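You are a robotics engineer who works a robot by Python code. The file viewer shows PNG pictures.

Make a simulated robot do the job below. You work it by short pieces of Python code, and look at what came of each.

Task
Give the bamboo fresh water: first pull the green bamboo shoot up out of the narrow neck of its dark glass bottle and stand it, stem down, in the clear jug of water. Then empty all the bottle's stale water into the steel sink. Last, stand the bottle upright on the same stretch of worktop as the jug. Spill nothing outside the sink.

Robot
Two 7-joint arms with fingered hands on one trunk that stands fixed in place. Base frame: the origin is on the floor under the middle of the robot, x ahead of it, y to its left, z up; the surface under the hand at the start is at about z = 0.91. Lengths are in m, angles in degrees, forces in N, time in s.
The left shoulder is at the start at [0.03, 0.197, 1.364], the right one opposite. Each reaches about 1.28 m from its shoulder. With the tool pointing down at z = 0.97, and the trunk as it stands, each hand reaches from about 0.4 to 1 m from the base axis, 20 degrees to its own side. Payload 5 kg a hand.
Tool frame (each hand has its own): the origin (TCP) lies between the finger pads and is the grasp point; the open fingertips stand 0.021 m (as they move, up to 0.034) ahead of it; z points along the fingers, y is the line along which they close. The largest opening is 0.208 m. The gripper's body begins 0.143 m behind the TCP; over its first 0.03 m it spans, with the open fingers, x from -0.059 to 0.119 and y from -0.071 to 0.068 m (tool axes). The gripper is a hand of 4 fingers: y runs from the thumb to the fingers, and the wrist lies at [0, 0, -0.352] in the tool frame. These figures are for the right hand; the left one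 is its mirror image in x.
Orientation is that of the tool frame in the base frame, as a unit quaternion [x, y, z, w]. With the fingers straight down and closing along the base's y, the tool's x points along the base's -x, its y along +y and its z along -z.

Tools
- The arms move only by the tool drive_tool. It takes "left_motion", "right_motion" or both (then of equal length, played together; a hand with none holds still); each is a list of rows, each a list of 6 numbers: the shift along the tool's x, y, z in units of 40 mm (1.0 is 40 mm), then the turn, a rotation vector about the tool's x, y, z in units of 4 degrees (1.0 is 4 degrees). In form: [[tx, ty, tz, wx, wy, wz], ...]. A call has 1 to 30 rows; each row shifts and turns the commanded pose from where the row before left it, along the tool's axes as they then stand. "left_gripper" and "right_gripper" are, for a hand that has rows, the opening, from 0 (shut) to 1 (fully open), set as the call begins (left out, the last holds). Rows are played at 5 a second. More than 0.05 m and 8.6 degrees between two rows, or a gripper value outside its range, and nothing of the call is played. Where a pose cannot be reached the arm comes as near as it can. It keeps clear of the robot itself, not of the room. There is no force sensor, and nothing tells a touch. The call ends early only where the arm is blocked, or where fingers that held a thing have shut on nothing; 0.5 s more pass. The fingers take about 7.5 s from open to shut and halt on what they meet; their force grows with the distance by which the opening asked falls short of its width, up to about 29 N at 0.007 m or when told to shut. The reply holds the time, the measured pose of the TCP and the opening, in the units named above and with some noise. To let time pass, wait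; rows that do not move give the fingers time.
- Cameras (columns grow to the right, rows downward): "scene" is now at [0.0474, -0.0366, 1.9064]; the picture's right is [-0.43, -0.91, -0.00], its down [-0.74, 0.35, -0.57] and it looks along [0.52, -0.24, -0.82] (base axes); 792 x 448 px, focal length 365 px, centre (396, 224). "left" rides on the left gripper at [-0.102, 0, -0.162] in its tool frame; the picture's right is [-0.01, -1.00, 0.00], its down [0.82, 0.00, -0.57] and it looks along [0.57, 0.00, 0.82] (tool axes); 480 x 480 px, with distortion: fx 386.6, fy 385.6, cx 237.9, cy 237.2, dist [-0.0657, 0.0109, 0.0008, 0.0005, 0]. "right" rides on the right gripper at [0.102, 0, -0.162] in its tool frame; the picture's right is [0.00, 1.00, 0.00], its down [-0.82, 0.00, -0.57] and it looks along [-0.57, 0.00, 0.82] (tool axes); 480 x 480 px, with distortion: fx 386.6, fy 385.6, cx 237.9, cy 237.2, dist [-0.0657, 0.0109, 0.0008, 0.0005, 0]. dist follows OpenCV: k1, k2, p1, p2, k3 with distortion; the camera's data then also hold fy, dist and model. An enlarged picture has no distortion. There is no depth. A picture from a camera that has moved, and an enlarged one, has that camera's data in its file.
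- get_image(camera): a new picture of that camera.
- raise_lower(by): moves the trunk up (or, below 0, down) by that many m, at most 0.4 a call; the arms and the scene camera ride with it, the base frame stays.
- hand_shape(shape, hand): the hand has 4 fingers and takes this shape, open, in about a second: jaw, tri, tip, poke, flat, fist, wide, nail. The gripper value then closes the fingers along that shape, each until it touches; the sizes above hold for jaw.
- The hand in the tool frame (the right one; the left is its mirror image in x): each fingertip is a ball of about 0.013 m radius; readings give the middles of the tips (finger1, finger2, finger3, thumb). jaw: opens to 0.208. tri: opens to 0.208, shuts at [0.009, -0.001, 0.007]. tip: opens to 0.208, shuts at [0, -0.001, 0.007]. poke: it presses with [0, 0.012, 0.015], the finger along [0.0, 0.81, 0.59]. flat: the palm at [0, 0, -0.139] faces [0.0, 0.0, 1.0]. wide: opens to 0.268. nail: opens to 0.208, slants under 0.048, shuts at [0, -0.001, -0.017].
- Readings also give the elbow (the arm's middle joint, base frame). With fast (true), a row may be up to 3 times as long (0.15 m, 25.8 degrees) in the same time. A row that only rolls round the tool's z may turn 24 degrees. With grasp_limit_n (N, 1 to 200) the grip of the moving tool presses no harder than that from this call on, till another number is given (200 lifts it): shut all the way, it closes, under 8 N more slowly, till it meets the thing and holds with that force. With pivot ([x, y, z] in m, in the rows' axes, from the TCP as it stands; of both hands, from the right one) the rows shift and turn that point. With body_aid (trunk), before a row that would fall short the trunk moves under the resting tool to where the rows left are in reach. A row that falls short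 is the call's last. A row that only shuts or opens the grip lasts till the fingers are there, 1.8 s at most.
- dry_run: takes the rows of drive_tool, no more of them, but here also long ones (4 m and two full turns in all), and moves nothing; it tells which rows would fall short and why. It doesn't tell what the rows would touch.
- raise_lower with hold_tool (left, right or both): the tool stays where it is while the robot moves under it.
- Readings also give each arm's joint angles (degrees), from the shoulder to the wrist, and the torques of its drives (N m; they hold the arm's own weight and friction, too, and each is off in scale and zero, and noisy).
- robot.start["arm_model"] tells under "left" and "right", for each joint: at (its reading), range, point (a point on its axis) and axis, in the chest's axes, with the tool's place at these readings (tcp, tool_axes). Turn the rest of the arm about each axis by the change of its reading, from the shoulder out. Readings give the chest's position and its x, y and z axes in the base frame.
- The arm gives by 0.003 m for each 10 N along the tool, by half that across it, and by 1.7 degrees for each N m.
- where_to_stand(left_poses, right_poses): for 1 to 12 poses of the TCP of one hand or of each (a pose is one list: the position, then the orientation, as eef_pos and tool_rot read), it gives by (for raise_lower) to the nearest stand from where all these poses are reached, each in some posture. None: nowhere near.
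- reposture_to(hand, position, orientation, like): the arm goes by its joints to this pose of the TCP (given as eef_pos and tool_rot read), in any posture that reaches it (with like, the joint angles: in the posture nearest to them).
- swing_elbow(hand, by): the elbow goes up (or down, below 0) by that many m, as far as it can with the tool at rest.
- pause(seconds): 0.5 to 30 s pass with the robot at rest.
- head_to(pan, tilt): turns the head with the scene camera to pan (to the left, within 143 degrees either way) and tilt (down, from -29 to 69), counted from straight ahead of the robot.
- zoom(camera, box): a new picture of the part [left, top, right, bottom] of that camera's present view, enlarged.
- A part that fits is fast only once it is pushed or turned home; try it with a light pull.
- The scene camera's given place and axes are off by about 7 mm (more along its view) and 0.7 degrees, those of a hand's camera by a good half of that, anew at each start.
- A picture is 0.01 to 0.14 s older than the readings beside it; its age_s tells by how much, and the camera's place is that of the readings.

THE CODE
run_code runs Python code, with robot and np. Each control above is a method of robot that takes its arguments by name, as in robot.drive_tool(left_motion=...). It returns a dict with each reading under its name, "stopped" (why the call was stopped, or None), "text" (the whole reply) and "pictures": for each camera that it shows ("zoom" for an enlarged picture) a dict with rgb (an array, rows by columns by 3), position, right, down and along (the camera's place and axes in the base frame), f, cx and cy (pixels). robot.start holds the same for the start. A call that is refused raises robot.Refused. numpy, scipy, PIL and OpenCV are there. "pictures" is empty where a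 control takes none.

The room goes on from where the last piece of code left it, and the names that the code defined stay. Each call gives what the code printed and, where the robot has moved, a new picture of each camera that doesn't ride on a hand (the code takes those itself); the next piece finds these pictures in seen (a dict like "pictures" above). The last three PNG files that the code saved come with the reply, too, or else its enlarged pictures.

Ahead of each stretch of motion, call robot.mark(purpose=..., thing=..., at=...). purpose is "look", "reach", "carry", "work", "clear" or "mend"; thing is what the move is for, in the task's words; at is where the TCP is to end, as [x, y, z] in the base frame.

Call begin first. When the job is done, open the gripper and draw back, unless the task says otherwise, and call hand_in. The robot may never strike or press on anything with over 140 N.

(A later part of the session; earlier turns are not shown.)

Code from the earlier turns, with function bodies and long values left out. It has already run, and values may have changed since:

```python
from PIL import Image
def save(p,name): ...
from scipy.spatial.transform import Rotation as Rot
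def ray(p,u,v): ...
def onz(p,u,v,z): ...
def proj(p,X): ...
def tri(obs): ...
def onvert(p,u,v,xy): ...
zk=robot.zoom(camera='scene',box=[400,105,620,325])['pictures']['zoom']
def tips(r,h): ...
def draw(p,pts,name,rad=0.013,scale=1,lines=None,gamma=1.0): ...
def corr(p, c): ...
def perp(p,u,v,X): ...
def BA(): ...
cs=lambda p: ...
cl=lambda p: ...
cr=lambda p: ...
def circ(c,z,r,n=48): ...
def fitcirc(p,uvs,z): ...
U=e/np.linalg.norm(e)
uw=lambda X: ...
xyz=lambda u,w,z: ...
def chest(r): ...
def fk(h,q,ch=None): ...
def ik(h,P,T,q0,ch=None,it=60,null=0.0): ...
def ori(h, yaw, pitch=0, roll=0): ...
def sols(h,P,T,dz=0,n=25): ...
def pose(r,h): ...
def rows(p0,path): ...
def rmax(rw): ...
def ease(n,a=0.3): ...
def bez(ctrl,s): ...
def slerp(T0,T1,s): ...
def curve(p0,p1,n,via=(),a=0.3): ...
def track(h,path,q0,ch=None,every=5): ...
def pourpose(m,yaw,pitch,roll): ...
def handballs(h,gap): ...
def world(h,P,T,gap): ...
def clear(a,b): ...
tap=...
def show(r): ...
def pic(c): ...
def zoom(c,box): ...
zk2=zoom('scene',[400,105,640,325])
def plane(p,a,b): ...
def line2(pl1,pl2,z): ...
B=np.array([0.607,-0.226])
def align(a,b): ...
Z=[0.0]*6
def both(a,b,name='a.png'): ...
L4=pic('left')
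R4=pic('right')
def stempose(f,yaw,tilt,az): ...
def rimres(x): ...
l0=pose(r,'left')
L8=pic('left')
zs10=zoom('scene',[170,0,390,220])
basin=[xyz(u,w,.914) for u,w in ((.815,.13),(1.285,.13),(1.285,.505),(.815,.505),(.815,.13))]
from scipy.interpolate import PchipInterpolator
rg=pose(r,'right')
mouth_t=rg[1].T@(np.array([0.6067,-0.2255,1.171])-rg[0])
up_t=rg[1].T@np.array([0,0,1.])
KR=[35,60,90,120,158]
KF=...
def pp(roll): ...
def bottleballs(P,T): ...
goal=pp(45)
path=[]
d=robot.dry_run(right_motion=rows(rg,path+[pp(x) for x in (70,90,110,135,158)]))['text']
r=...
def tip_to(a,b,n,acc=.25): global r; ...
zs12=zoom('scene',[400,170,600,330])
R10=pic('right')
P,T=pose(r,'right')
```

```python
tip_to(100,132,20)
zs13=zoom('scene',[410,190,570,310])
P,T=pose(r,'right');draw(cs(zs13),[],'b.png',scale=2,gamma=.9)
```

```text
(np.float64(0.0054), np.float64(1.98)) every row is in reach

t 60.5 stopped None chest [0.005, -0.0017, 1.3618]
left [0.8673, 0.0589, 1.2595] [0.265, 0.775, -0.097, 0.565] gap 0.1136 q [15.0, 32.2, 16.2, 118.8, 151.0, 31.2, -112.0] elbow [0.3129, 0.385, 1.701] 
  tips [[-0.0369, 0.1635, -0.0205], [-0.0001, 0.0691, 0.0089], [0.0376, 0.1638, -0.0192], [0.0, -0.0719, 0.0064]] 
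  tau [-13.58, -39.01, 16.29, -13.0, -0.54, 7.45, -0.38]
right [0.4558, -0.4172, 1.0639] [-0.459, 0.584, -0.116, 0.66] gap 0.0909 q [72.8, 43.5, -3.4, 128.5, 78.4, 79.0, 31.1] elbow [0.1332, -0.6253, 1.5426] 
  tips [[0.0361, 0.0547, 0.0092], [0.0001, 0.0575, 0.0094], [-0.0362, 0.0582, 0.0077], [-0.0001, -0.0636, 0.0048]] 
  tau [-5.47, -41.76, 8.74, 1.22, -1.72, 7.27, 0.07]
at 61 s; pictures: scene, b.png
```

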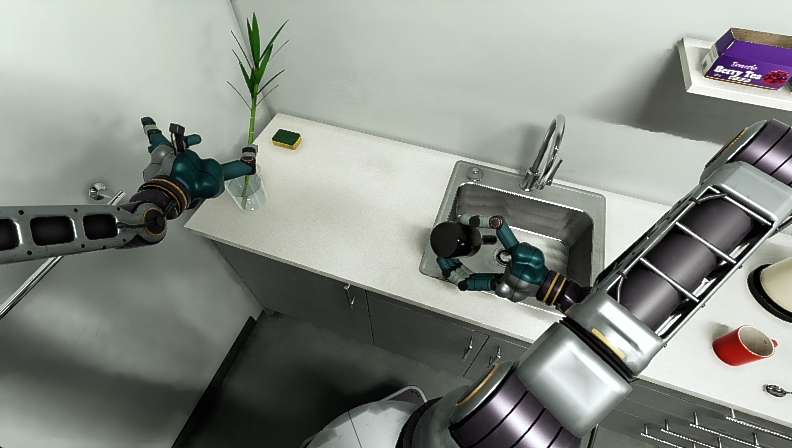

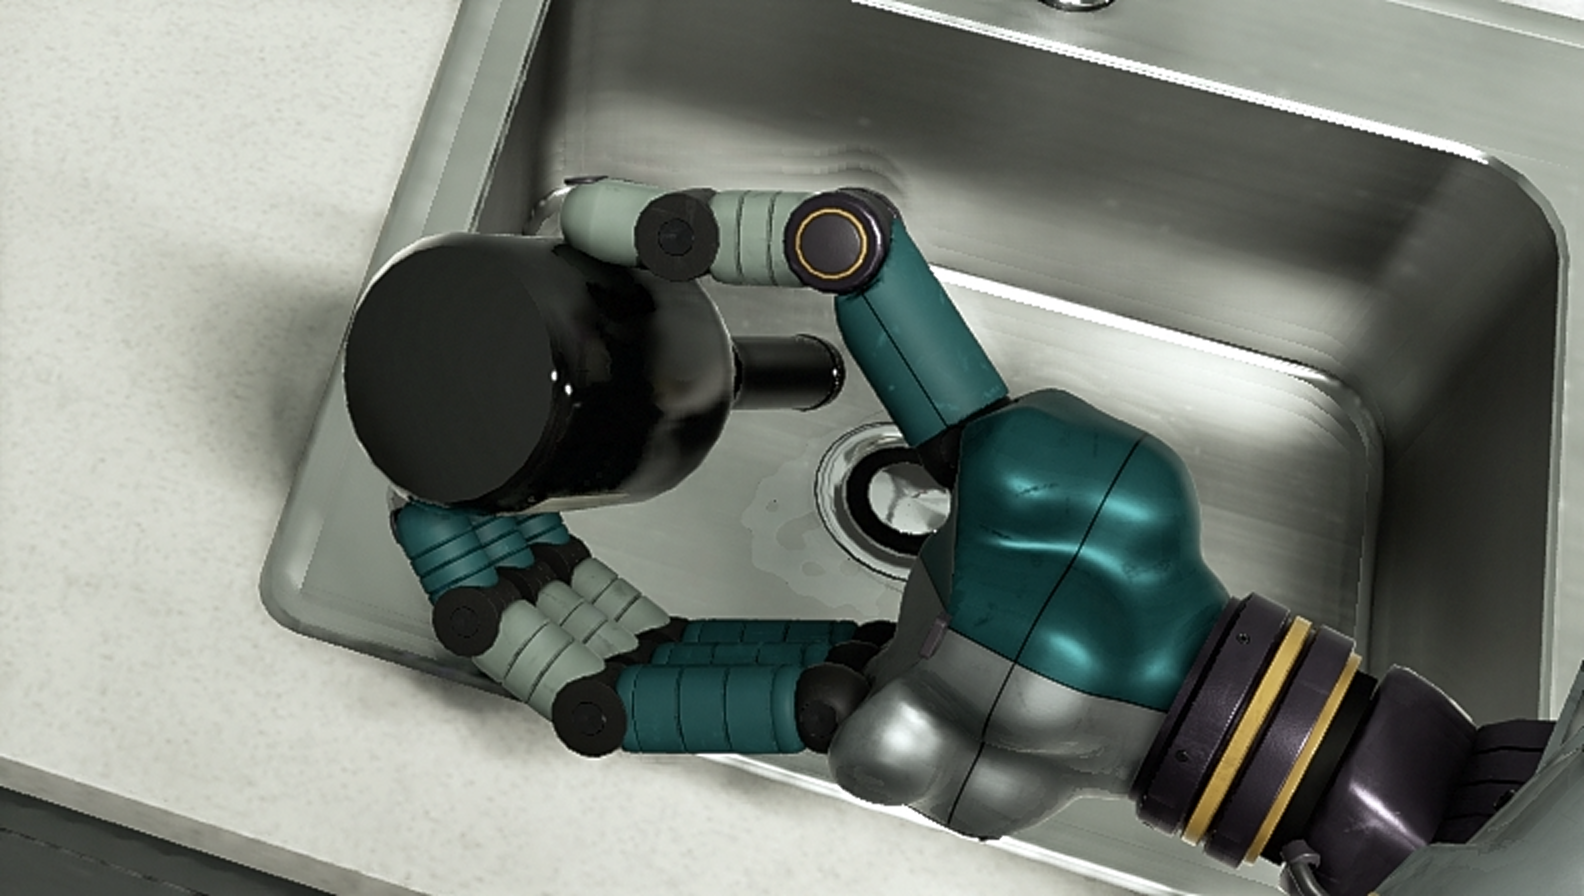

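```python
tip_to(132,156,10,.4)
ims=[]
for i in range(4):
    ims.append(zoom('scene',[430,200,562,300])['rgb'])
    if i<3: r=robot.pause(seconds=1.0);print(r['time_s'],r['right_joint torques'])
Image.fromarray(np.vstack([np.hstack(ims[:2]),np.hstack(ims[2:])])).save('b.png')
R11=pic('right');both(R4,R11)
```

```text
(np.float64(0.0121), np.float64(3.43)) every row is in reach

t 63.5 stopped None chest [0.005, -0.002, 1.3618]
left [0.8672, 0.0588, 1.2595] [0.265, 0.775, -0.097, 0.565] gap 0.1136 q [15.0, 32.2, 16.2, 118.8, 151.0, 31.2, -112.0] elbow [0.3129, 0.385, 1.701] 
  tips [[-0.0369, 0.1635, -0.0205], [-0.0001, 0.0691, 0.0089], [0.0376, 0.1638, -0.0192], [0.0, -0.0719, 0.0064]] 
  tau [-13.29, -39.32, 16.11, -12.93, -0.56, 7.59, -0.28]
right [0.4832, -0.4887, 1.0967] [-0.317, 0.649, 0.02, 0.691] gap 0.091 q [71.5, 41.6, -3.9, 120.2, 77.8, 84.5, 65.1] elbow [0.1397, -0.6213, 1.5571] 
  tips [[0.0361, 0.0547, 0.0092], [0.0001, 0.0575, 0.0094], [-0.0362, 0.0582, 0.0077], [-0.0001, -0.0636, 0.0048]] 
  tau [-6.09, -44.28, 7.71, 0.23, -0.36, 7.54, 0.27]
65.2 [-6.29, -45.07, 8.54, -1.34, -0.27, 7.32, 0.11]
66.2 [-7.42, -43.97, 6.71, -2.05, -0.32, 7.63, 0.21]
67.8 [-6.56, -44.65, 8.92, -0.77, -0.36, 7.33, 0.03]
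at 68 s; pictures: scene, b.png, a.png
```

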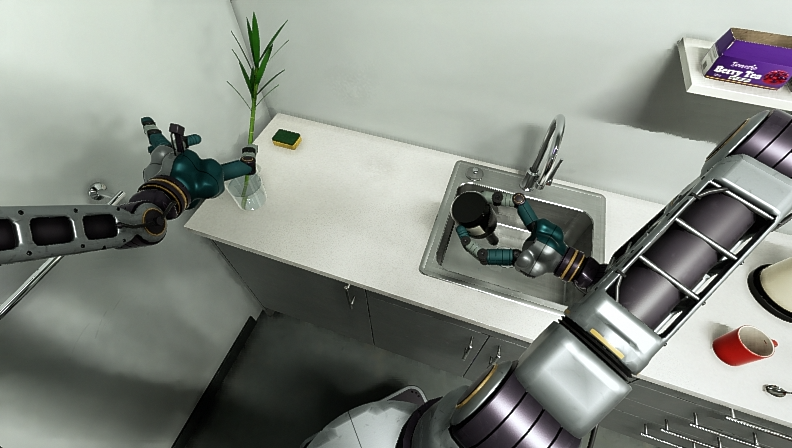

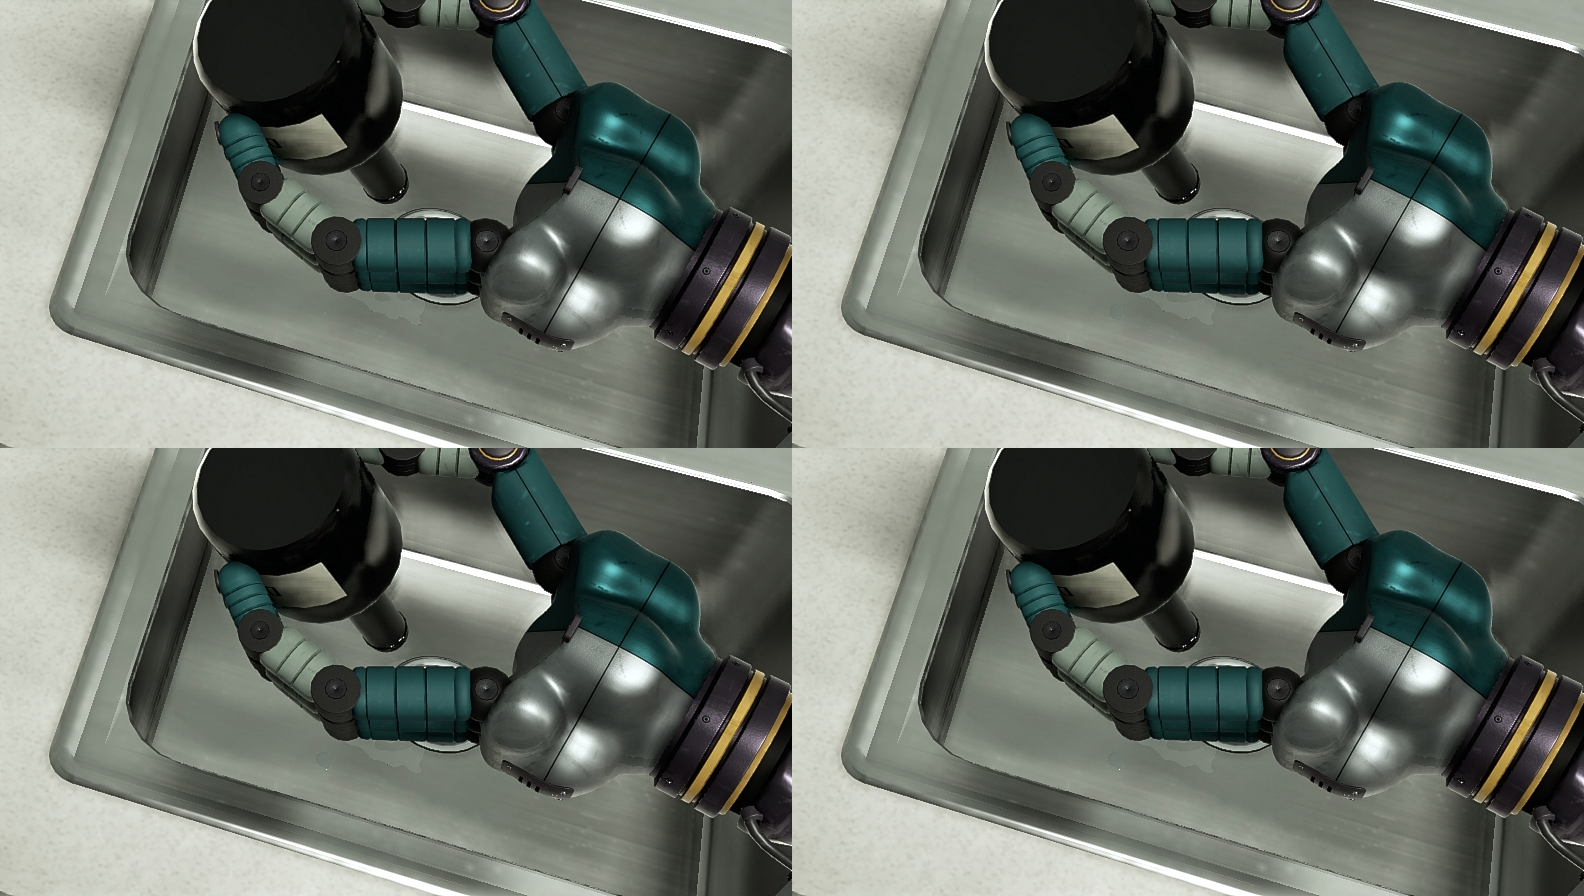

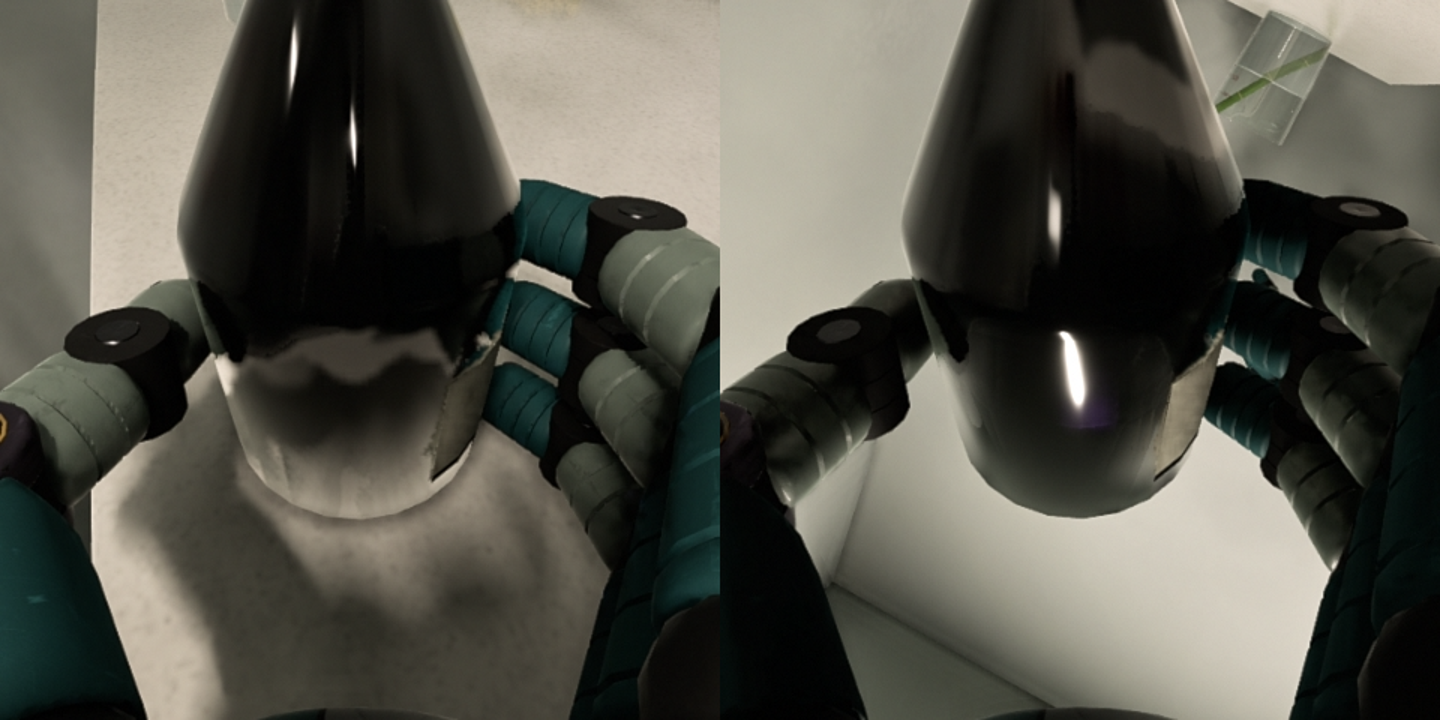

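```python
tip_to(156,108,10,.4)
zs14=zoom('scene',[430,200,562,300]);draw(cs(zs14),[],'b.png',scale=2)
```

```text
(np.float64(0.0225), np.float64(6.8)) every row is in reach

t 70.3 stopped None chest [0.0038, -0.0027, 1.3627]
left [0.8674, 0.0587, 1.2593] [0.265, 0.775, -0.097, 0.565] gap 0.1136 q [14.9, 32.3, 16.1, 118.8, 151.1, 31.3, -112.0] elbow [0.3143, 0.3878, 1.7014] 
  tips [[-0.0369, 0.1635, -0.0205], [-0.0001, 0.0691, 0.0089], [0.0376, 0.1638, -0.0192], [0.0, -0.0719, 0.0064]] 
  tau [-13.24, -38.78, 16.81, -12.8, -0.62, 7.69, -0.28]
right [0.4302, -0.3795, 1.0362] [-0.586, 0.493, -0.237, 0.598] gap 0.0909 q [74.7, 44.9, -3.1, 133.4, 79.1, 73.9, 1.1] elbow [0.1273, -0.6363, 1.531] 
  tips [[0.0361, 0.0547, 0.0092], [0.0001, 0.0575, 0.0094], [-0.0362, 0.0582, 0.0077], [-0.0001, -0.0636, 0.0048]] 
  tau [-4.78, -39.37, 9.61, 5.97, -2.61, 7.13, -0.04]
at 70 s; pictures: scene, b.png
```

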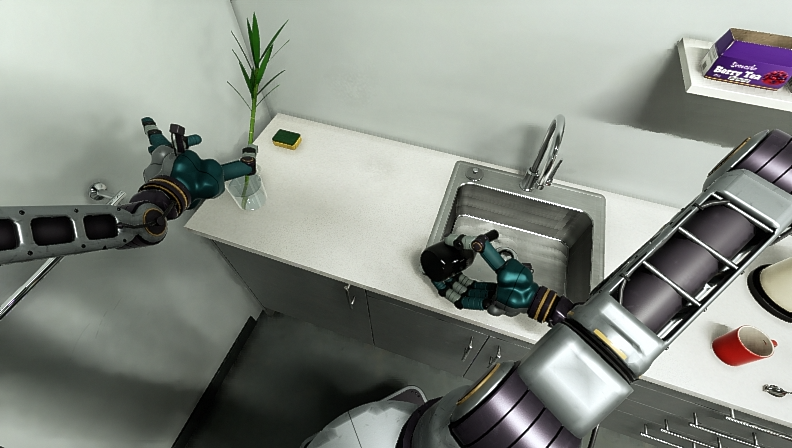

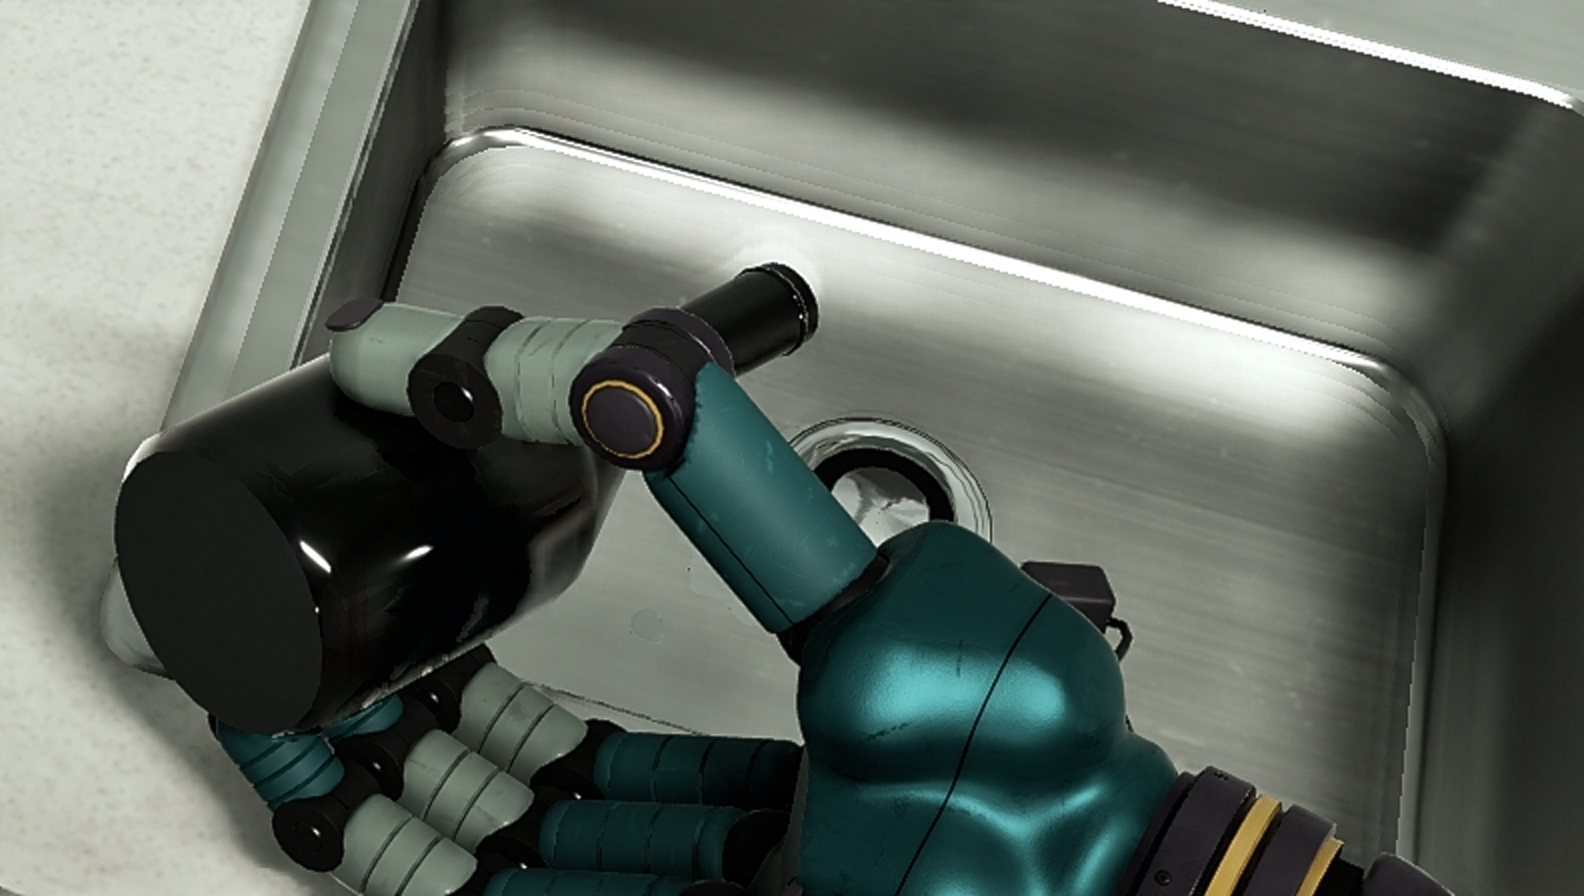

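```python
p0=pose(r,'right')
Bn=xyz(0.55,0.17,0)[:2];goal=(np.array([*(rg[0][:2]+Bn-B),rg[0][2]-0.0005]),rg[1])
sr=np.r_[ease(20,.3),np.ones(10)];st=np.r_[np.zeros(6),ease(24,.5)]
path=[(bez([p0[0],p0[0]+(goal[0]-p0[0])*[.5,.5,0]+[0,0,.005],goal[0]+[0,0,.07],goal[0]+[0,0,.03],goal[0]],b),slerp(p0[1],goal[1],a)) for a,b in zip(sr,st)]
for i in range(0,30,2):
    P,T=path[i];hb=world('right',P,T,.11);bb=bottleballs(P,T)
    print(i,'tilt %.0f'%np.degrees(np.arccos(min(1,(T@up_t)[2]))),'mouth',uw(P+T@mouth_t),'z %.3f hand low %.3f tap %.3f'%(P[2],(hb[0][:,2]-hb[1]).min(),clear(bb,tap)))
rw=rows(p0,path);d=robot.dry_run(right_motion=rw)['text'];print(rmax(rw),d)
ok=min(clear(bottleballs(*p),tap) for p in path)>.05 and rmax(rw)[1]<8.5
if d.startswith('every row') and ok:
    robot.mark(purpose='carry',thing='dark glass bottle',at=[float(x) for x in goal[0]])
    r=robot.drive_tool(right_motion=rw);show(r);print(goal[0])
    R12=pic('right');both(R4,R12);zs15=zoom('scene',[290,150,460,280]);draw(cs(zs15),[],'b.png',scale=2)
```

```text
0 tilt 104 mouth [0.9701 0.2587 0.9917] z 1.036 hand low 0.941 tap 0.157
2 tilt 97 mouth [0.9671 0.2652 1.014 ] z 1.036 hand low 0.943 tap 0.139
4 tilt 86 mouth [0.9596 0.2704 1.0535] z 1.036 hand low 0.949 tap 0.117
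6 tilt 73 mouth [0.9449 0.267  1.0989] z 1.036 hand low 0.943 tap 0.112
8 tilt 59 mouth [0.9093 0.2576 1.1419] z 1.037 hand low 0.943 tap 0.142
10 tilt 46 mouth [0.853  0.243  1.1795] z 1.038 hand low 0.947 tap 0.197
12 tilt 33 mouth [0.7819 0.2235 1.2087] z 1.038 hand low 0.955 tap 0.271
14 tilt 19 mouth [0.7058 0.1989 1.2263] z 1.036 hand low 0.963 tap 0.351
16 tilt 8 mouth [0.6381 0.1751 1.2293] z 1.030 hand low 0.969 tap 0.402
18 tilt 1 mouth [0.5902 0.1628 1.2209] z 1.020 hand low 0.967 tap 0.439
20 tilt 0 mouth [0.5651 0.1657 1.2083] z 1.008 hand low 0.955 tap 0.461
22 tilt 0 mouth [0.554  0.1684 1.1949] z 0.994 hand low 0.942 tap 0.472
24 tilt 0 mouth [0.5505 0.1693 1.1833] z 0.983 hand low 0.930 tap 0.477
26 tilt 0 mouth [0.5499 0.1694 1.1751] z 0.975 hand low 0.922 tap 0.479
28 tilt 0 mouth [0.5499 0.1694 1.171 ] z 0.970 hand low 0.918 tap 0.480
(np.float64(0.03), np.float64(6.9)) every row is in reach
right fingertips at the last pose, as now bent (base frame): [[0.742, -0.255, 1.003], [0.734, -0.262, 0.967], [0.725, -0.267, 0.931], [0.674, -0.157, 0.968]]
t 76.5 stopped None chest [0.006, -0.0018, 1.3606]
left [0.8675, 0.059, 1.2594] [0.265, 0.775, -0.097, 0.565] gap 0.1136 q [14.8, 32.1, 16.1, 119.0, 151.2, 31.3, -112.1] elbow [0.3127, 0.3868, 1.7045] 
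  tips [[-0.0369, 0.1635, -0.0205], [-0.0001, 0.0691, 0.0089], [0.0376, 0.1638, -0.0192], [0.0, -0.0719, 0.0064]] 
  tau [-13.23, -38.61, 17.04, -12.78, -0.6, 7.66, -0.31]
right [0.6996, -0.2147, 0.9692] [0.772, 0.19, 0.588, -0.15] gap 0.091 q [48.0, 58.1, 12.3, 124.7, 120.9, 58.5, -116.9] elbow [0.3242, -0.5628, 1.4613] 
  tips [[0.0361, 0.0547, 0.0092], [0.0001, 0.0575, 0.0094], [-0.0362, 0.0582, 0.0077], [-0.0001, -0.0636, 0.0048]] 
  tau [-17.08, -41.95, 18.66, 1.74, -3.27, 6.42, 0.08]
[ 0.6987 -0.2145  0.9699]
at 76 s; pictures: scene, a.png, b.png
```

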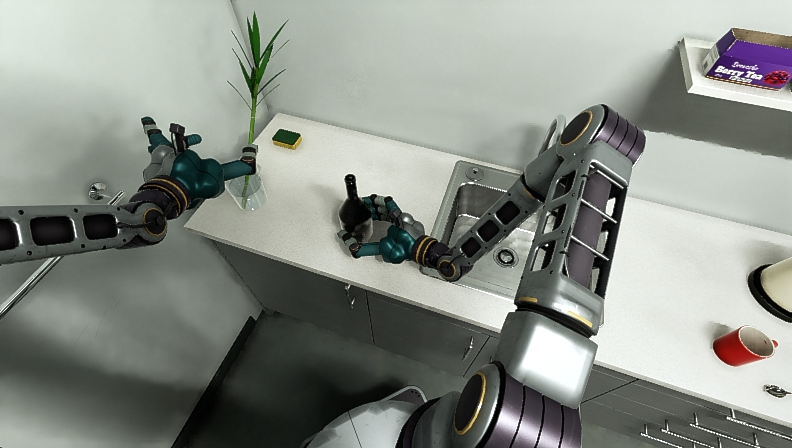

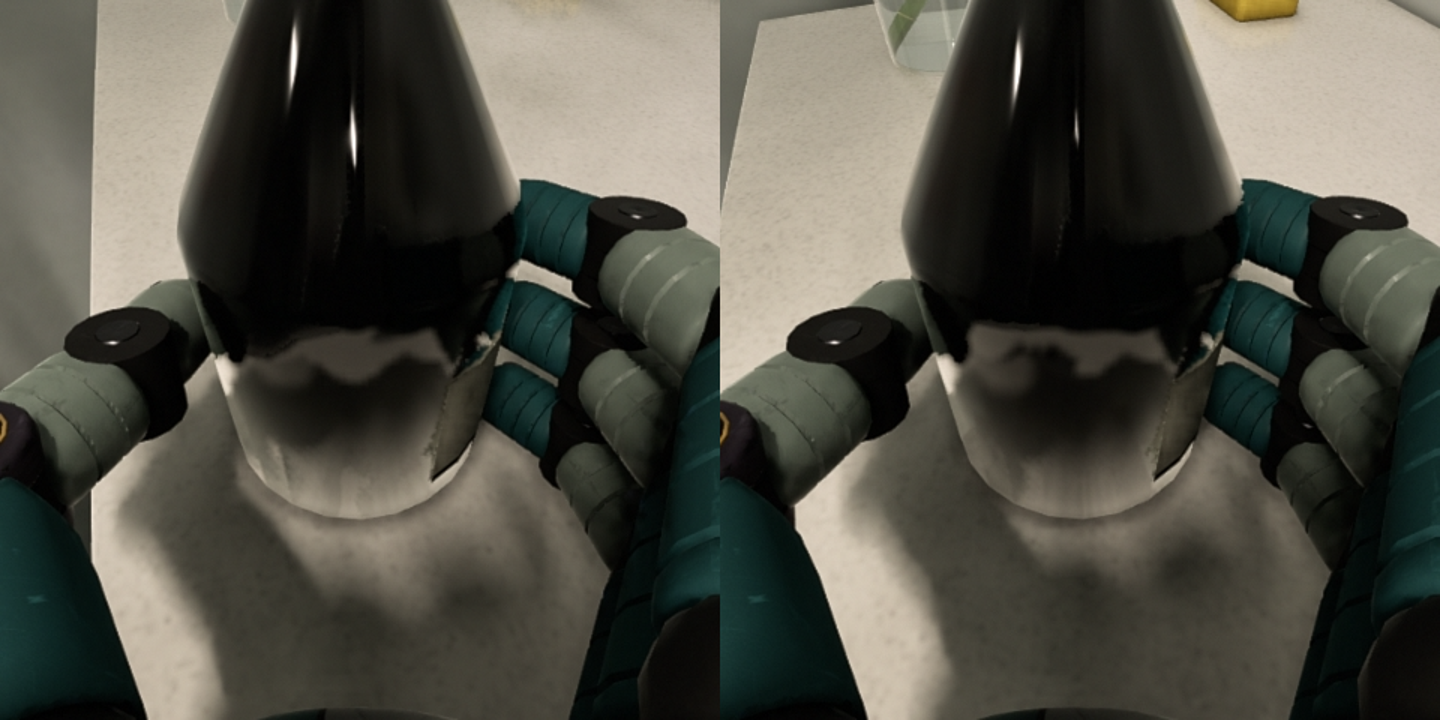

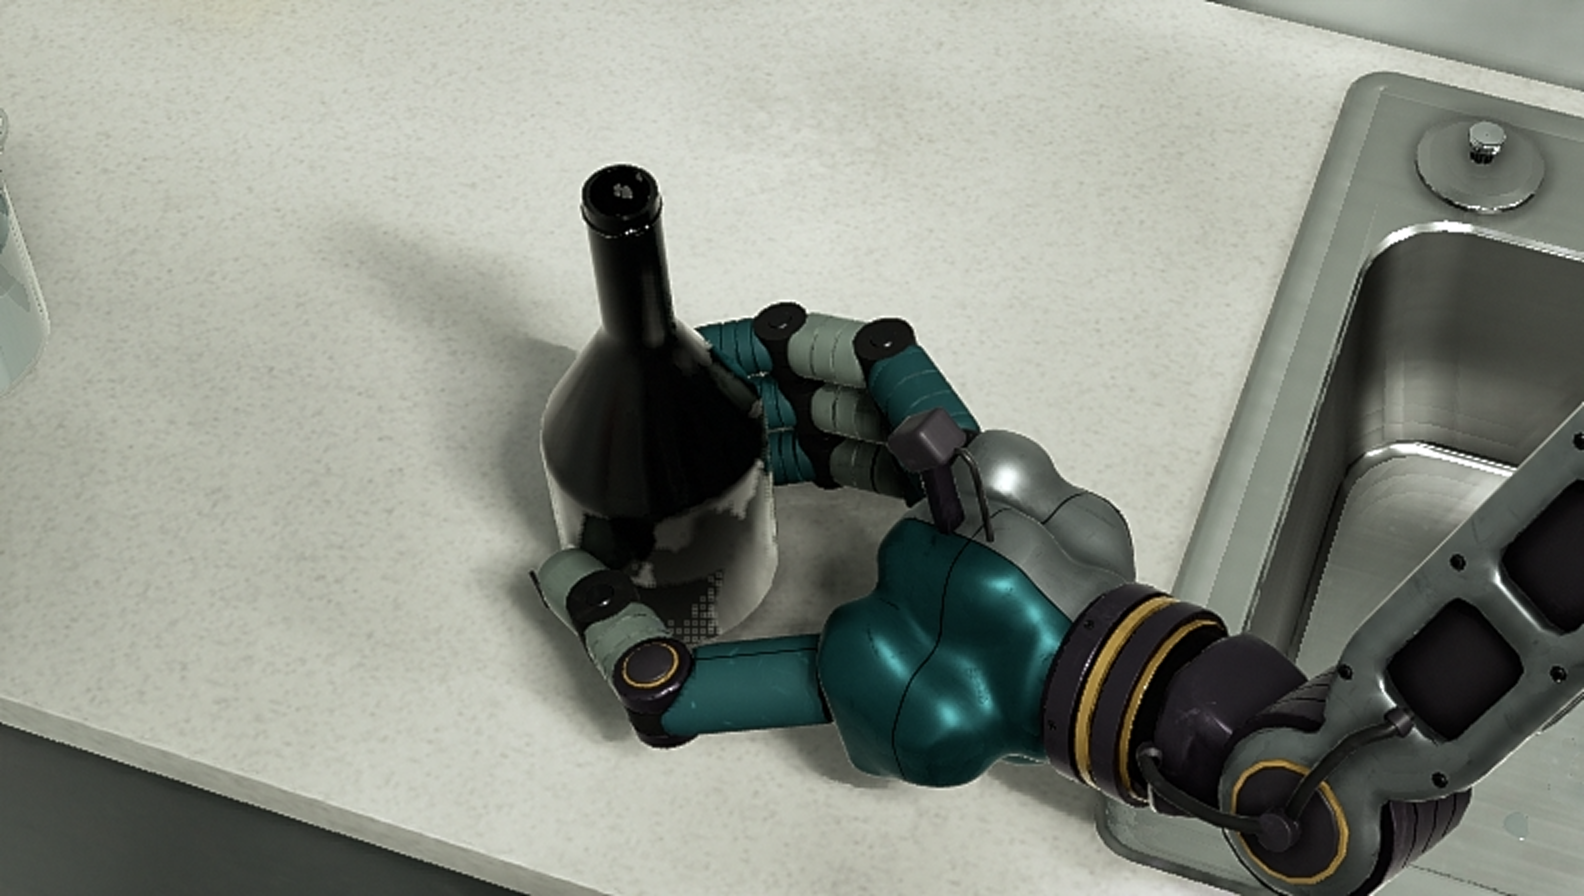

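```python
p0=pose(r,'right');g=(p0[0]-[0,0,.0015],p0[1])
robot.mark(purpose='carry',thing='dark glass bottle',at=[float(x) for x in g[0]])
r=robot.drive_tool(right_motion=rows(p0,[g]));print(r['right_eef_pos'],r['right_joint torques'])
p0=pose(r,'right');goal=(p0[0]-0.18*p0[1][:,2]+[0,0,.02],p0[1])
robot.mark(purpose='clear',thing='dark glass bottle',at=[float(x) for x in goal[0]])
r=robot.drive_tool(right_motion=[Z],right_gripper=0.66);show(r)
if r['right_finger_gap']>0.12:
    p0=pose(r,'right');rw=rows(p0,curve(p0,goal,12,via=[p0[0]-0.09*p0[1][:,2]],a=.45))
    d=robot.dry_run(right_motion=rw)['text'];print(d)
    if d.startswith('every row'):
        r=robot.drive_tool(right_motion=rw,right_gripper=1.0);show(r)
L13=pic('left');R13=pic('right');both(L13,R13);zs16=zoom('scene',[160,0,640,340]);draw(cs(zs16),[],'b.png',scale=2)
```

```text
[0.6994, -0.2144, 0.9688] [-12.28, -41.25, 17.88, 3.61, -2.6, 5.23, -0.01]
t 78.6 stopped None chest [0.0055, -0.0016, 1.3607]
left [0.8672, 0.0592, 1.2596] [0.264, 0.774, -0.098, 0.567] gap 0.1136 q [14.8, 32.1, 16.1, 119.0, 151.2, 31.3, -112.0] elbow [0.3146, 0.3871, 1.7015] 
  tips [[-0.0369, 0.1635, -0.0205], [-0.0001, 0.0691, 0.0089], [0.0376, 0.1638, -0.0192], [0.0, -0.0719, 0.0064]] 
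  tau [-13.33, -39.35, 15.91, -13.0, -0.57, 7.55, -0.34]
right [0.6989, -0.2145, 0.9671] [0.771, 0.191, 0.589, -0.15] gap 0.1323 q [47.9, 58.4, 12.2, 124.6, 120.8, 58.6, -117.1] elbow [0.3251, -0.565, 1.4595] 
  tips [[0.0372, 0.0811, 0.0072], [-0.0001, 0.082, 0.0093], [-0.0363, 0.0807, 0.0091], [0.0004, -0.0844, 0.0057]] 
  tau [-12.04, -39.75, 16.69, 1.17, -2.51, 4.82, -0.12]
every row is in reach
right fingertips at the last pose, as now bent (base frame): [[0.6, -0.36, 1.07], [0.592, -0.364, 1.034], [0.583, -0.368, 0.998], [0.512, -0.219, 1.035]]
t 81.3 stopped None chest [0.0042, -0.001, 1.3622]
left [0.8672, 0.0588, 1.2596] [0.265, 0.775, -0.097, 0.565] gap 0.1136 q [14.8, 32.2, 16.1, 118.8, 151.1, 31.2, -112.0] elbow [0.3177, 0.3886, 1.7015] 
  tips [[-0.0369, 0.1635, -0.0205], [-0.0001, 0.0691, 0.0089], [0.0376, 0.1638, -0.0192], [0.0, -0.0719, 0.0064]] 
  tau [-13.88, -39.36, 16.04, -12.73, -0.5, 7.47, -0.33]
right [0.5459, -0.2953, 1.0366] [0.773, 0.19, 0.588, -0.144] gap 0.2076 q [60.5, 44.1, 4.2, 139.1, 103.3, 64.2, -113.7] elbow [0.2097, -0.6005, 1.5518] 
  tips [[0.0377, 0.1175, 0.0077], [0.0002, 0.117, 0.0089], [-0.0364, 0.1174, 0.0083], [-0.0006, -0.1188, 0.0058]] 
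  tau [-7.49, -35.75, 9.06, 5.07, -2.4, 5.03, 0.06]
at 81 s; pictures: scene, a.png, b.png
```

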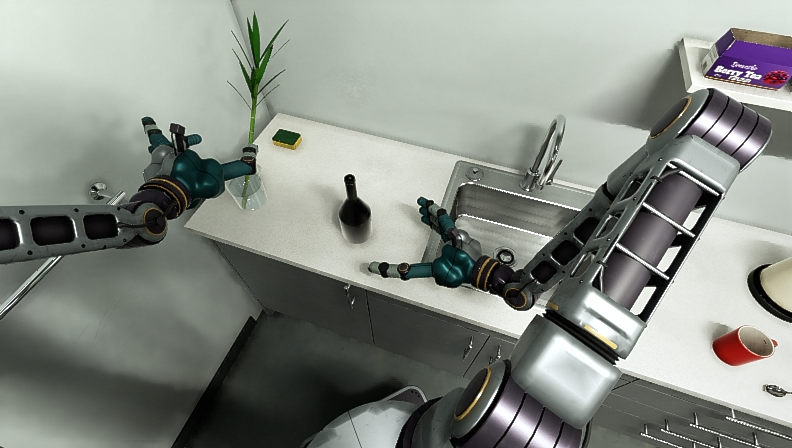

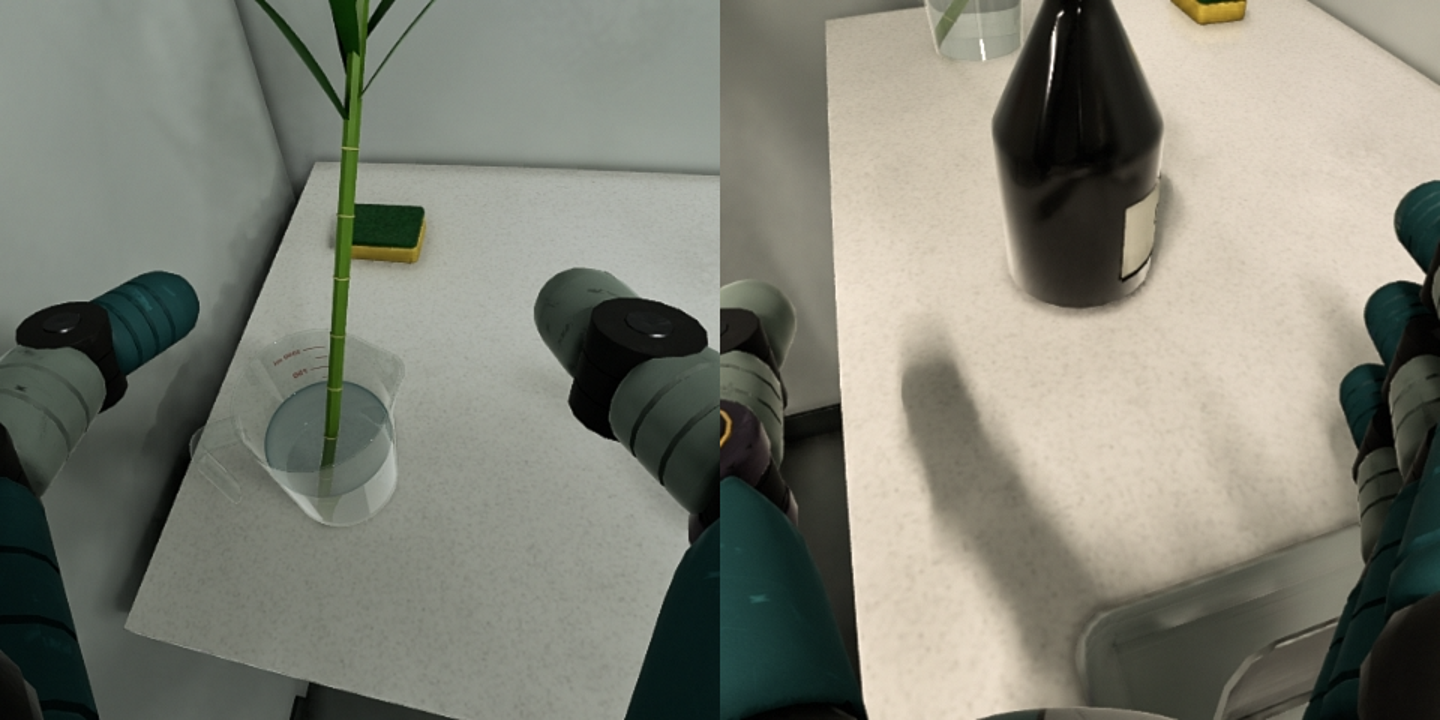

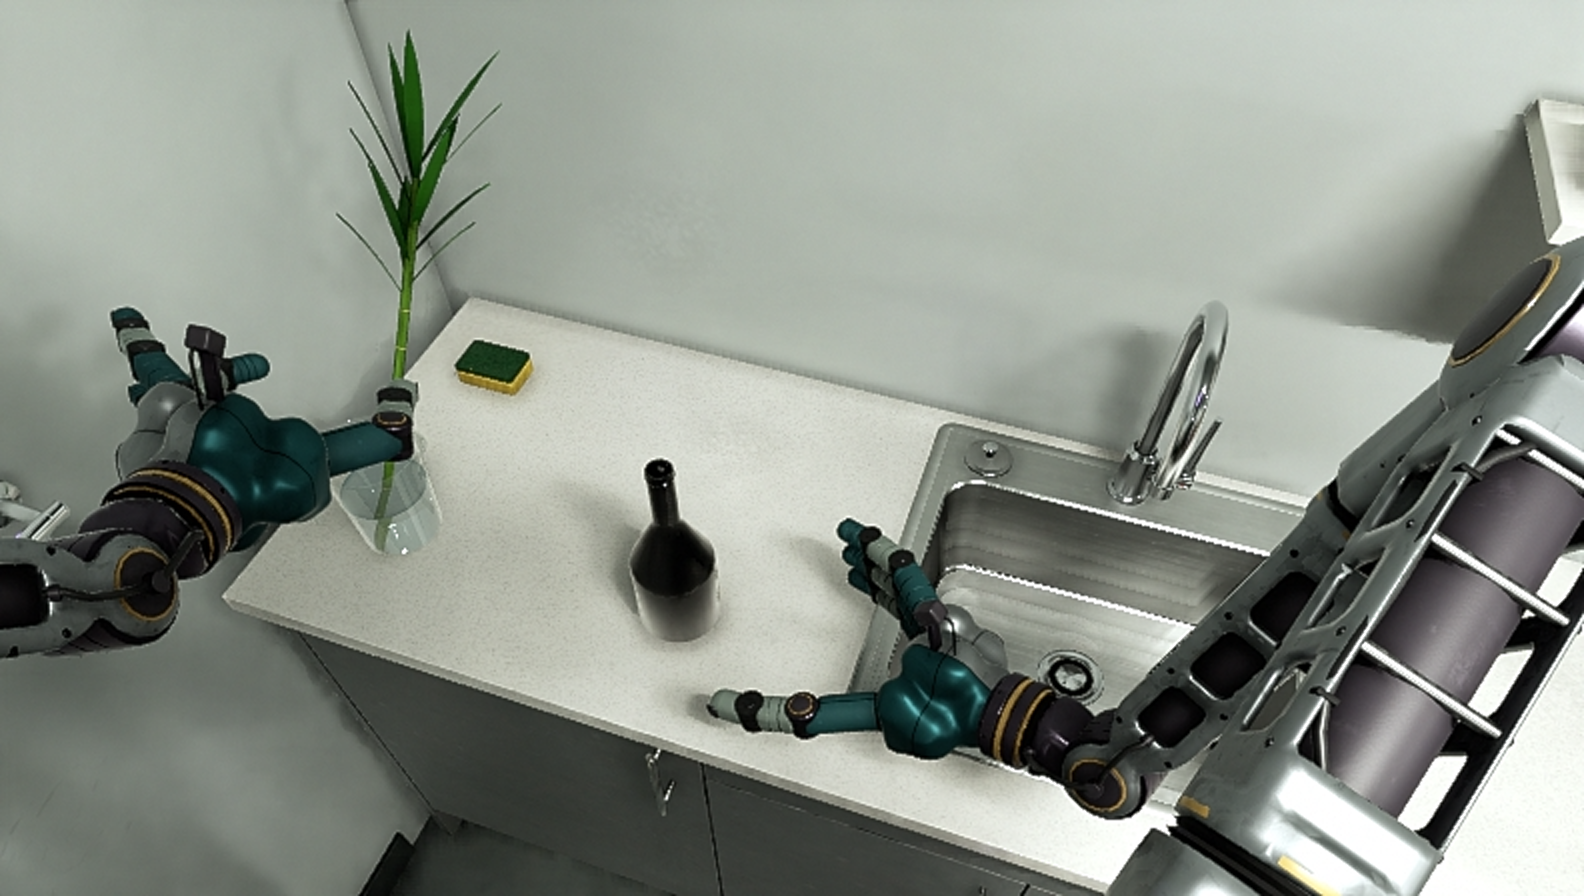

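Request:
hand_in()

```text
Handed in.
```

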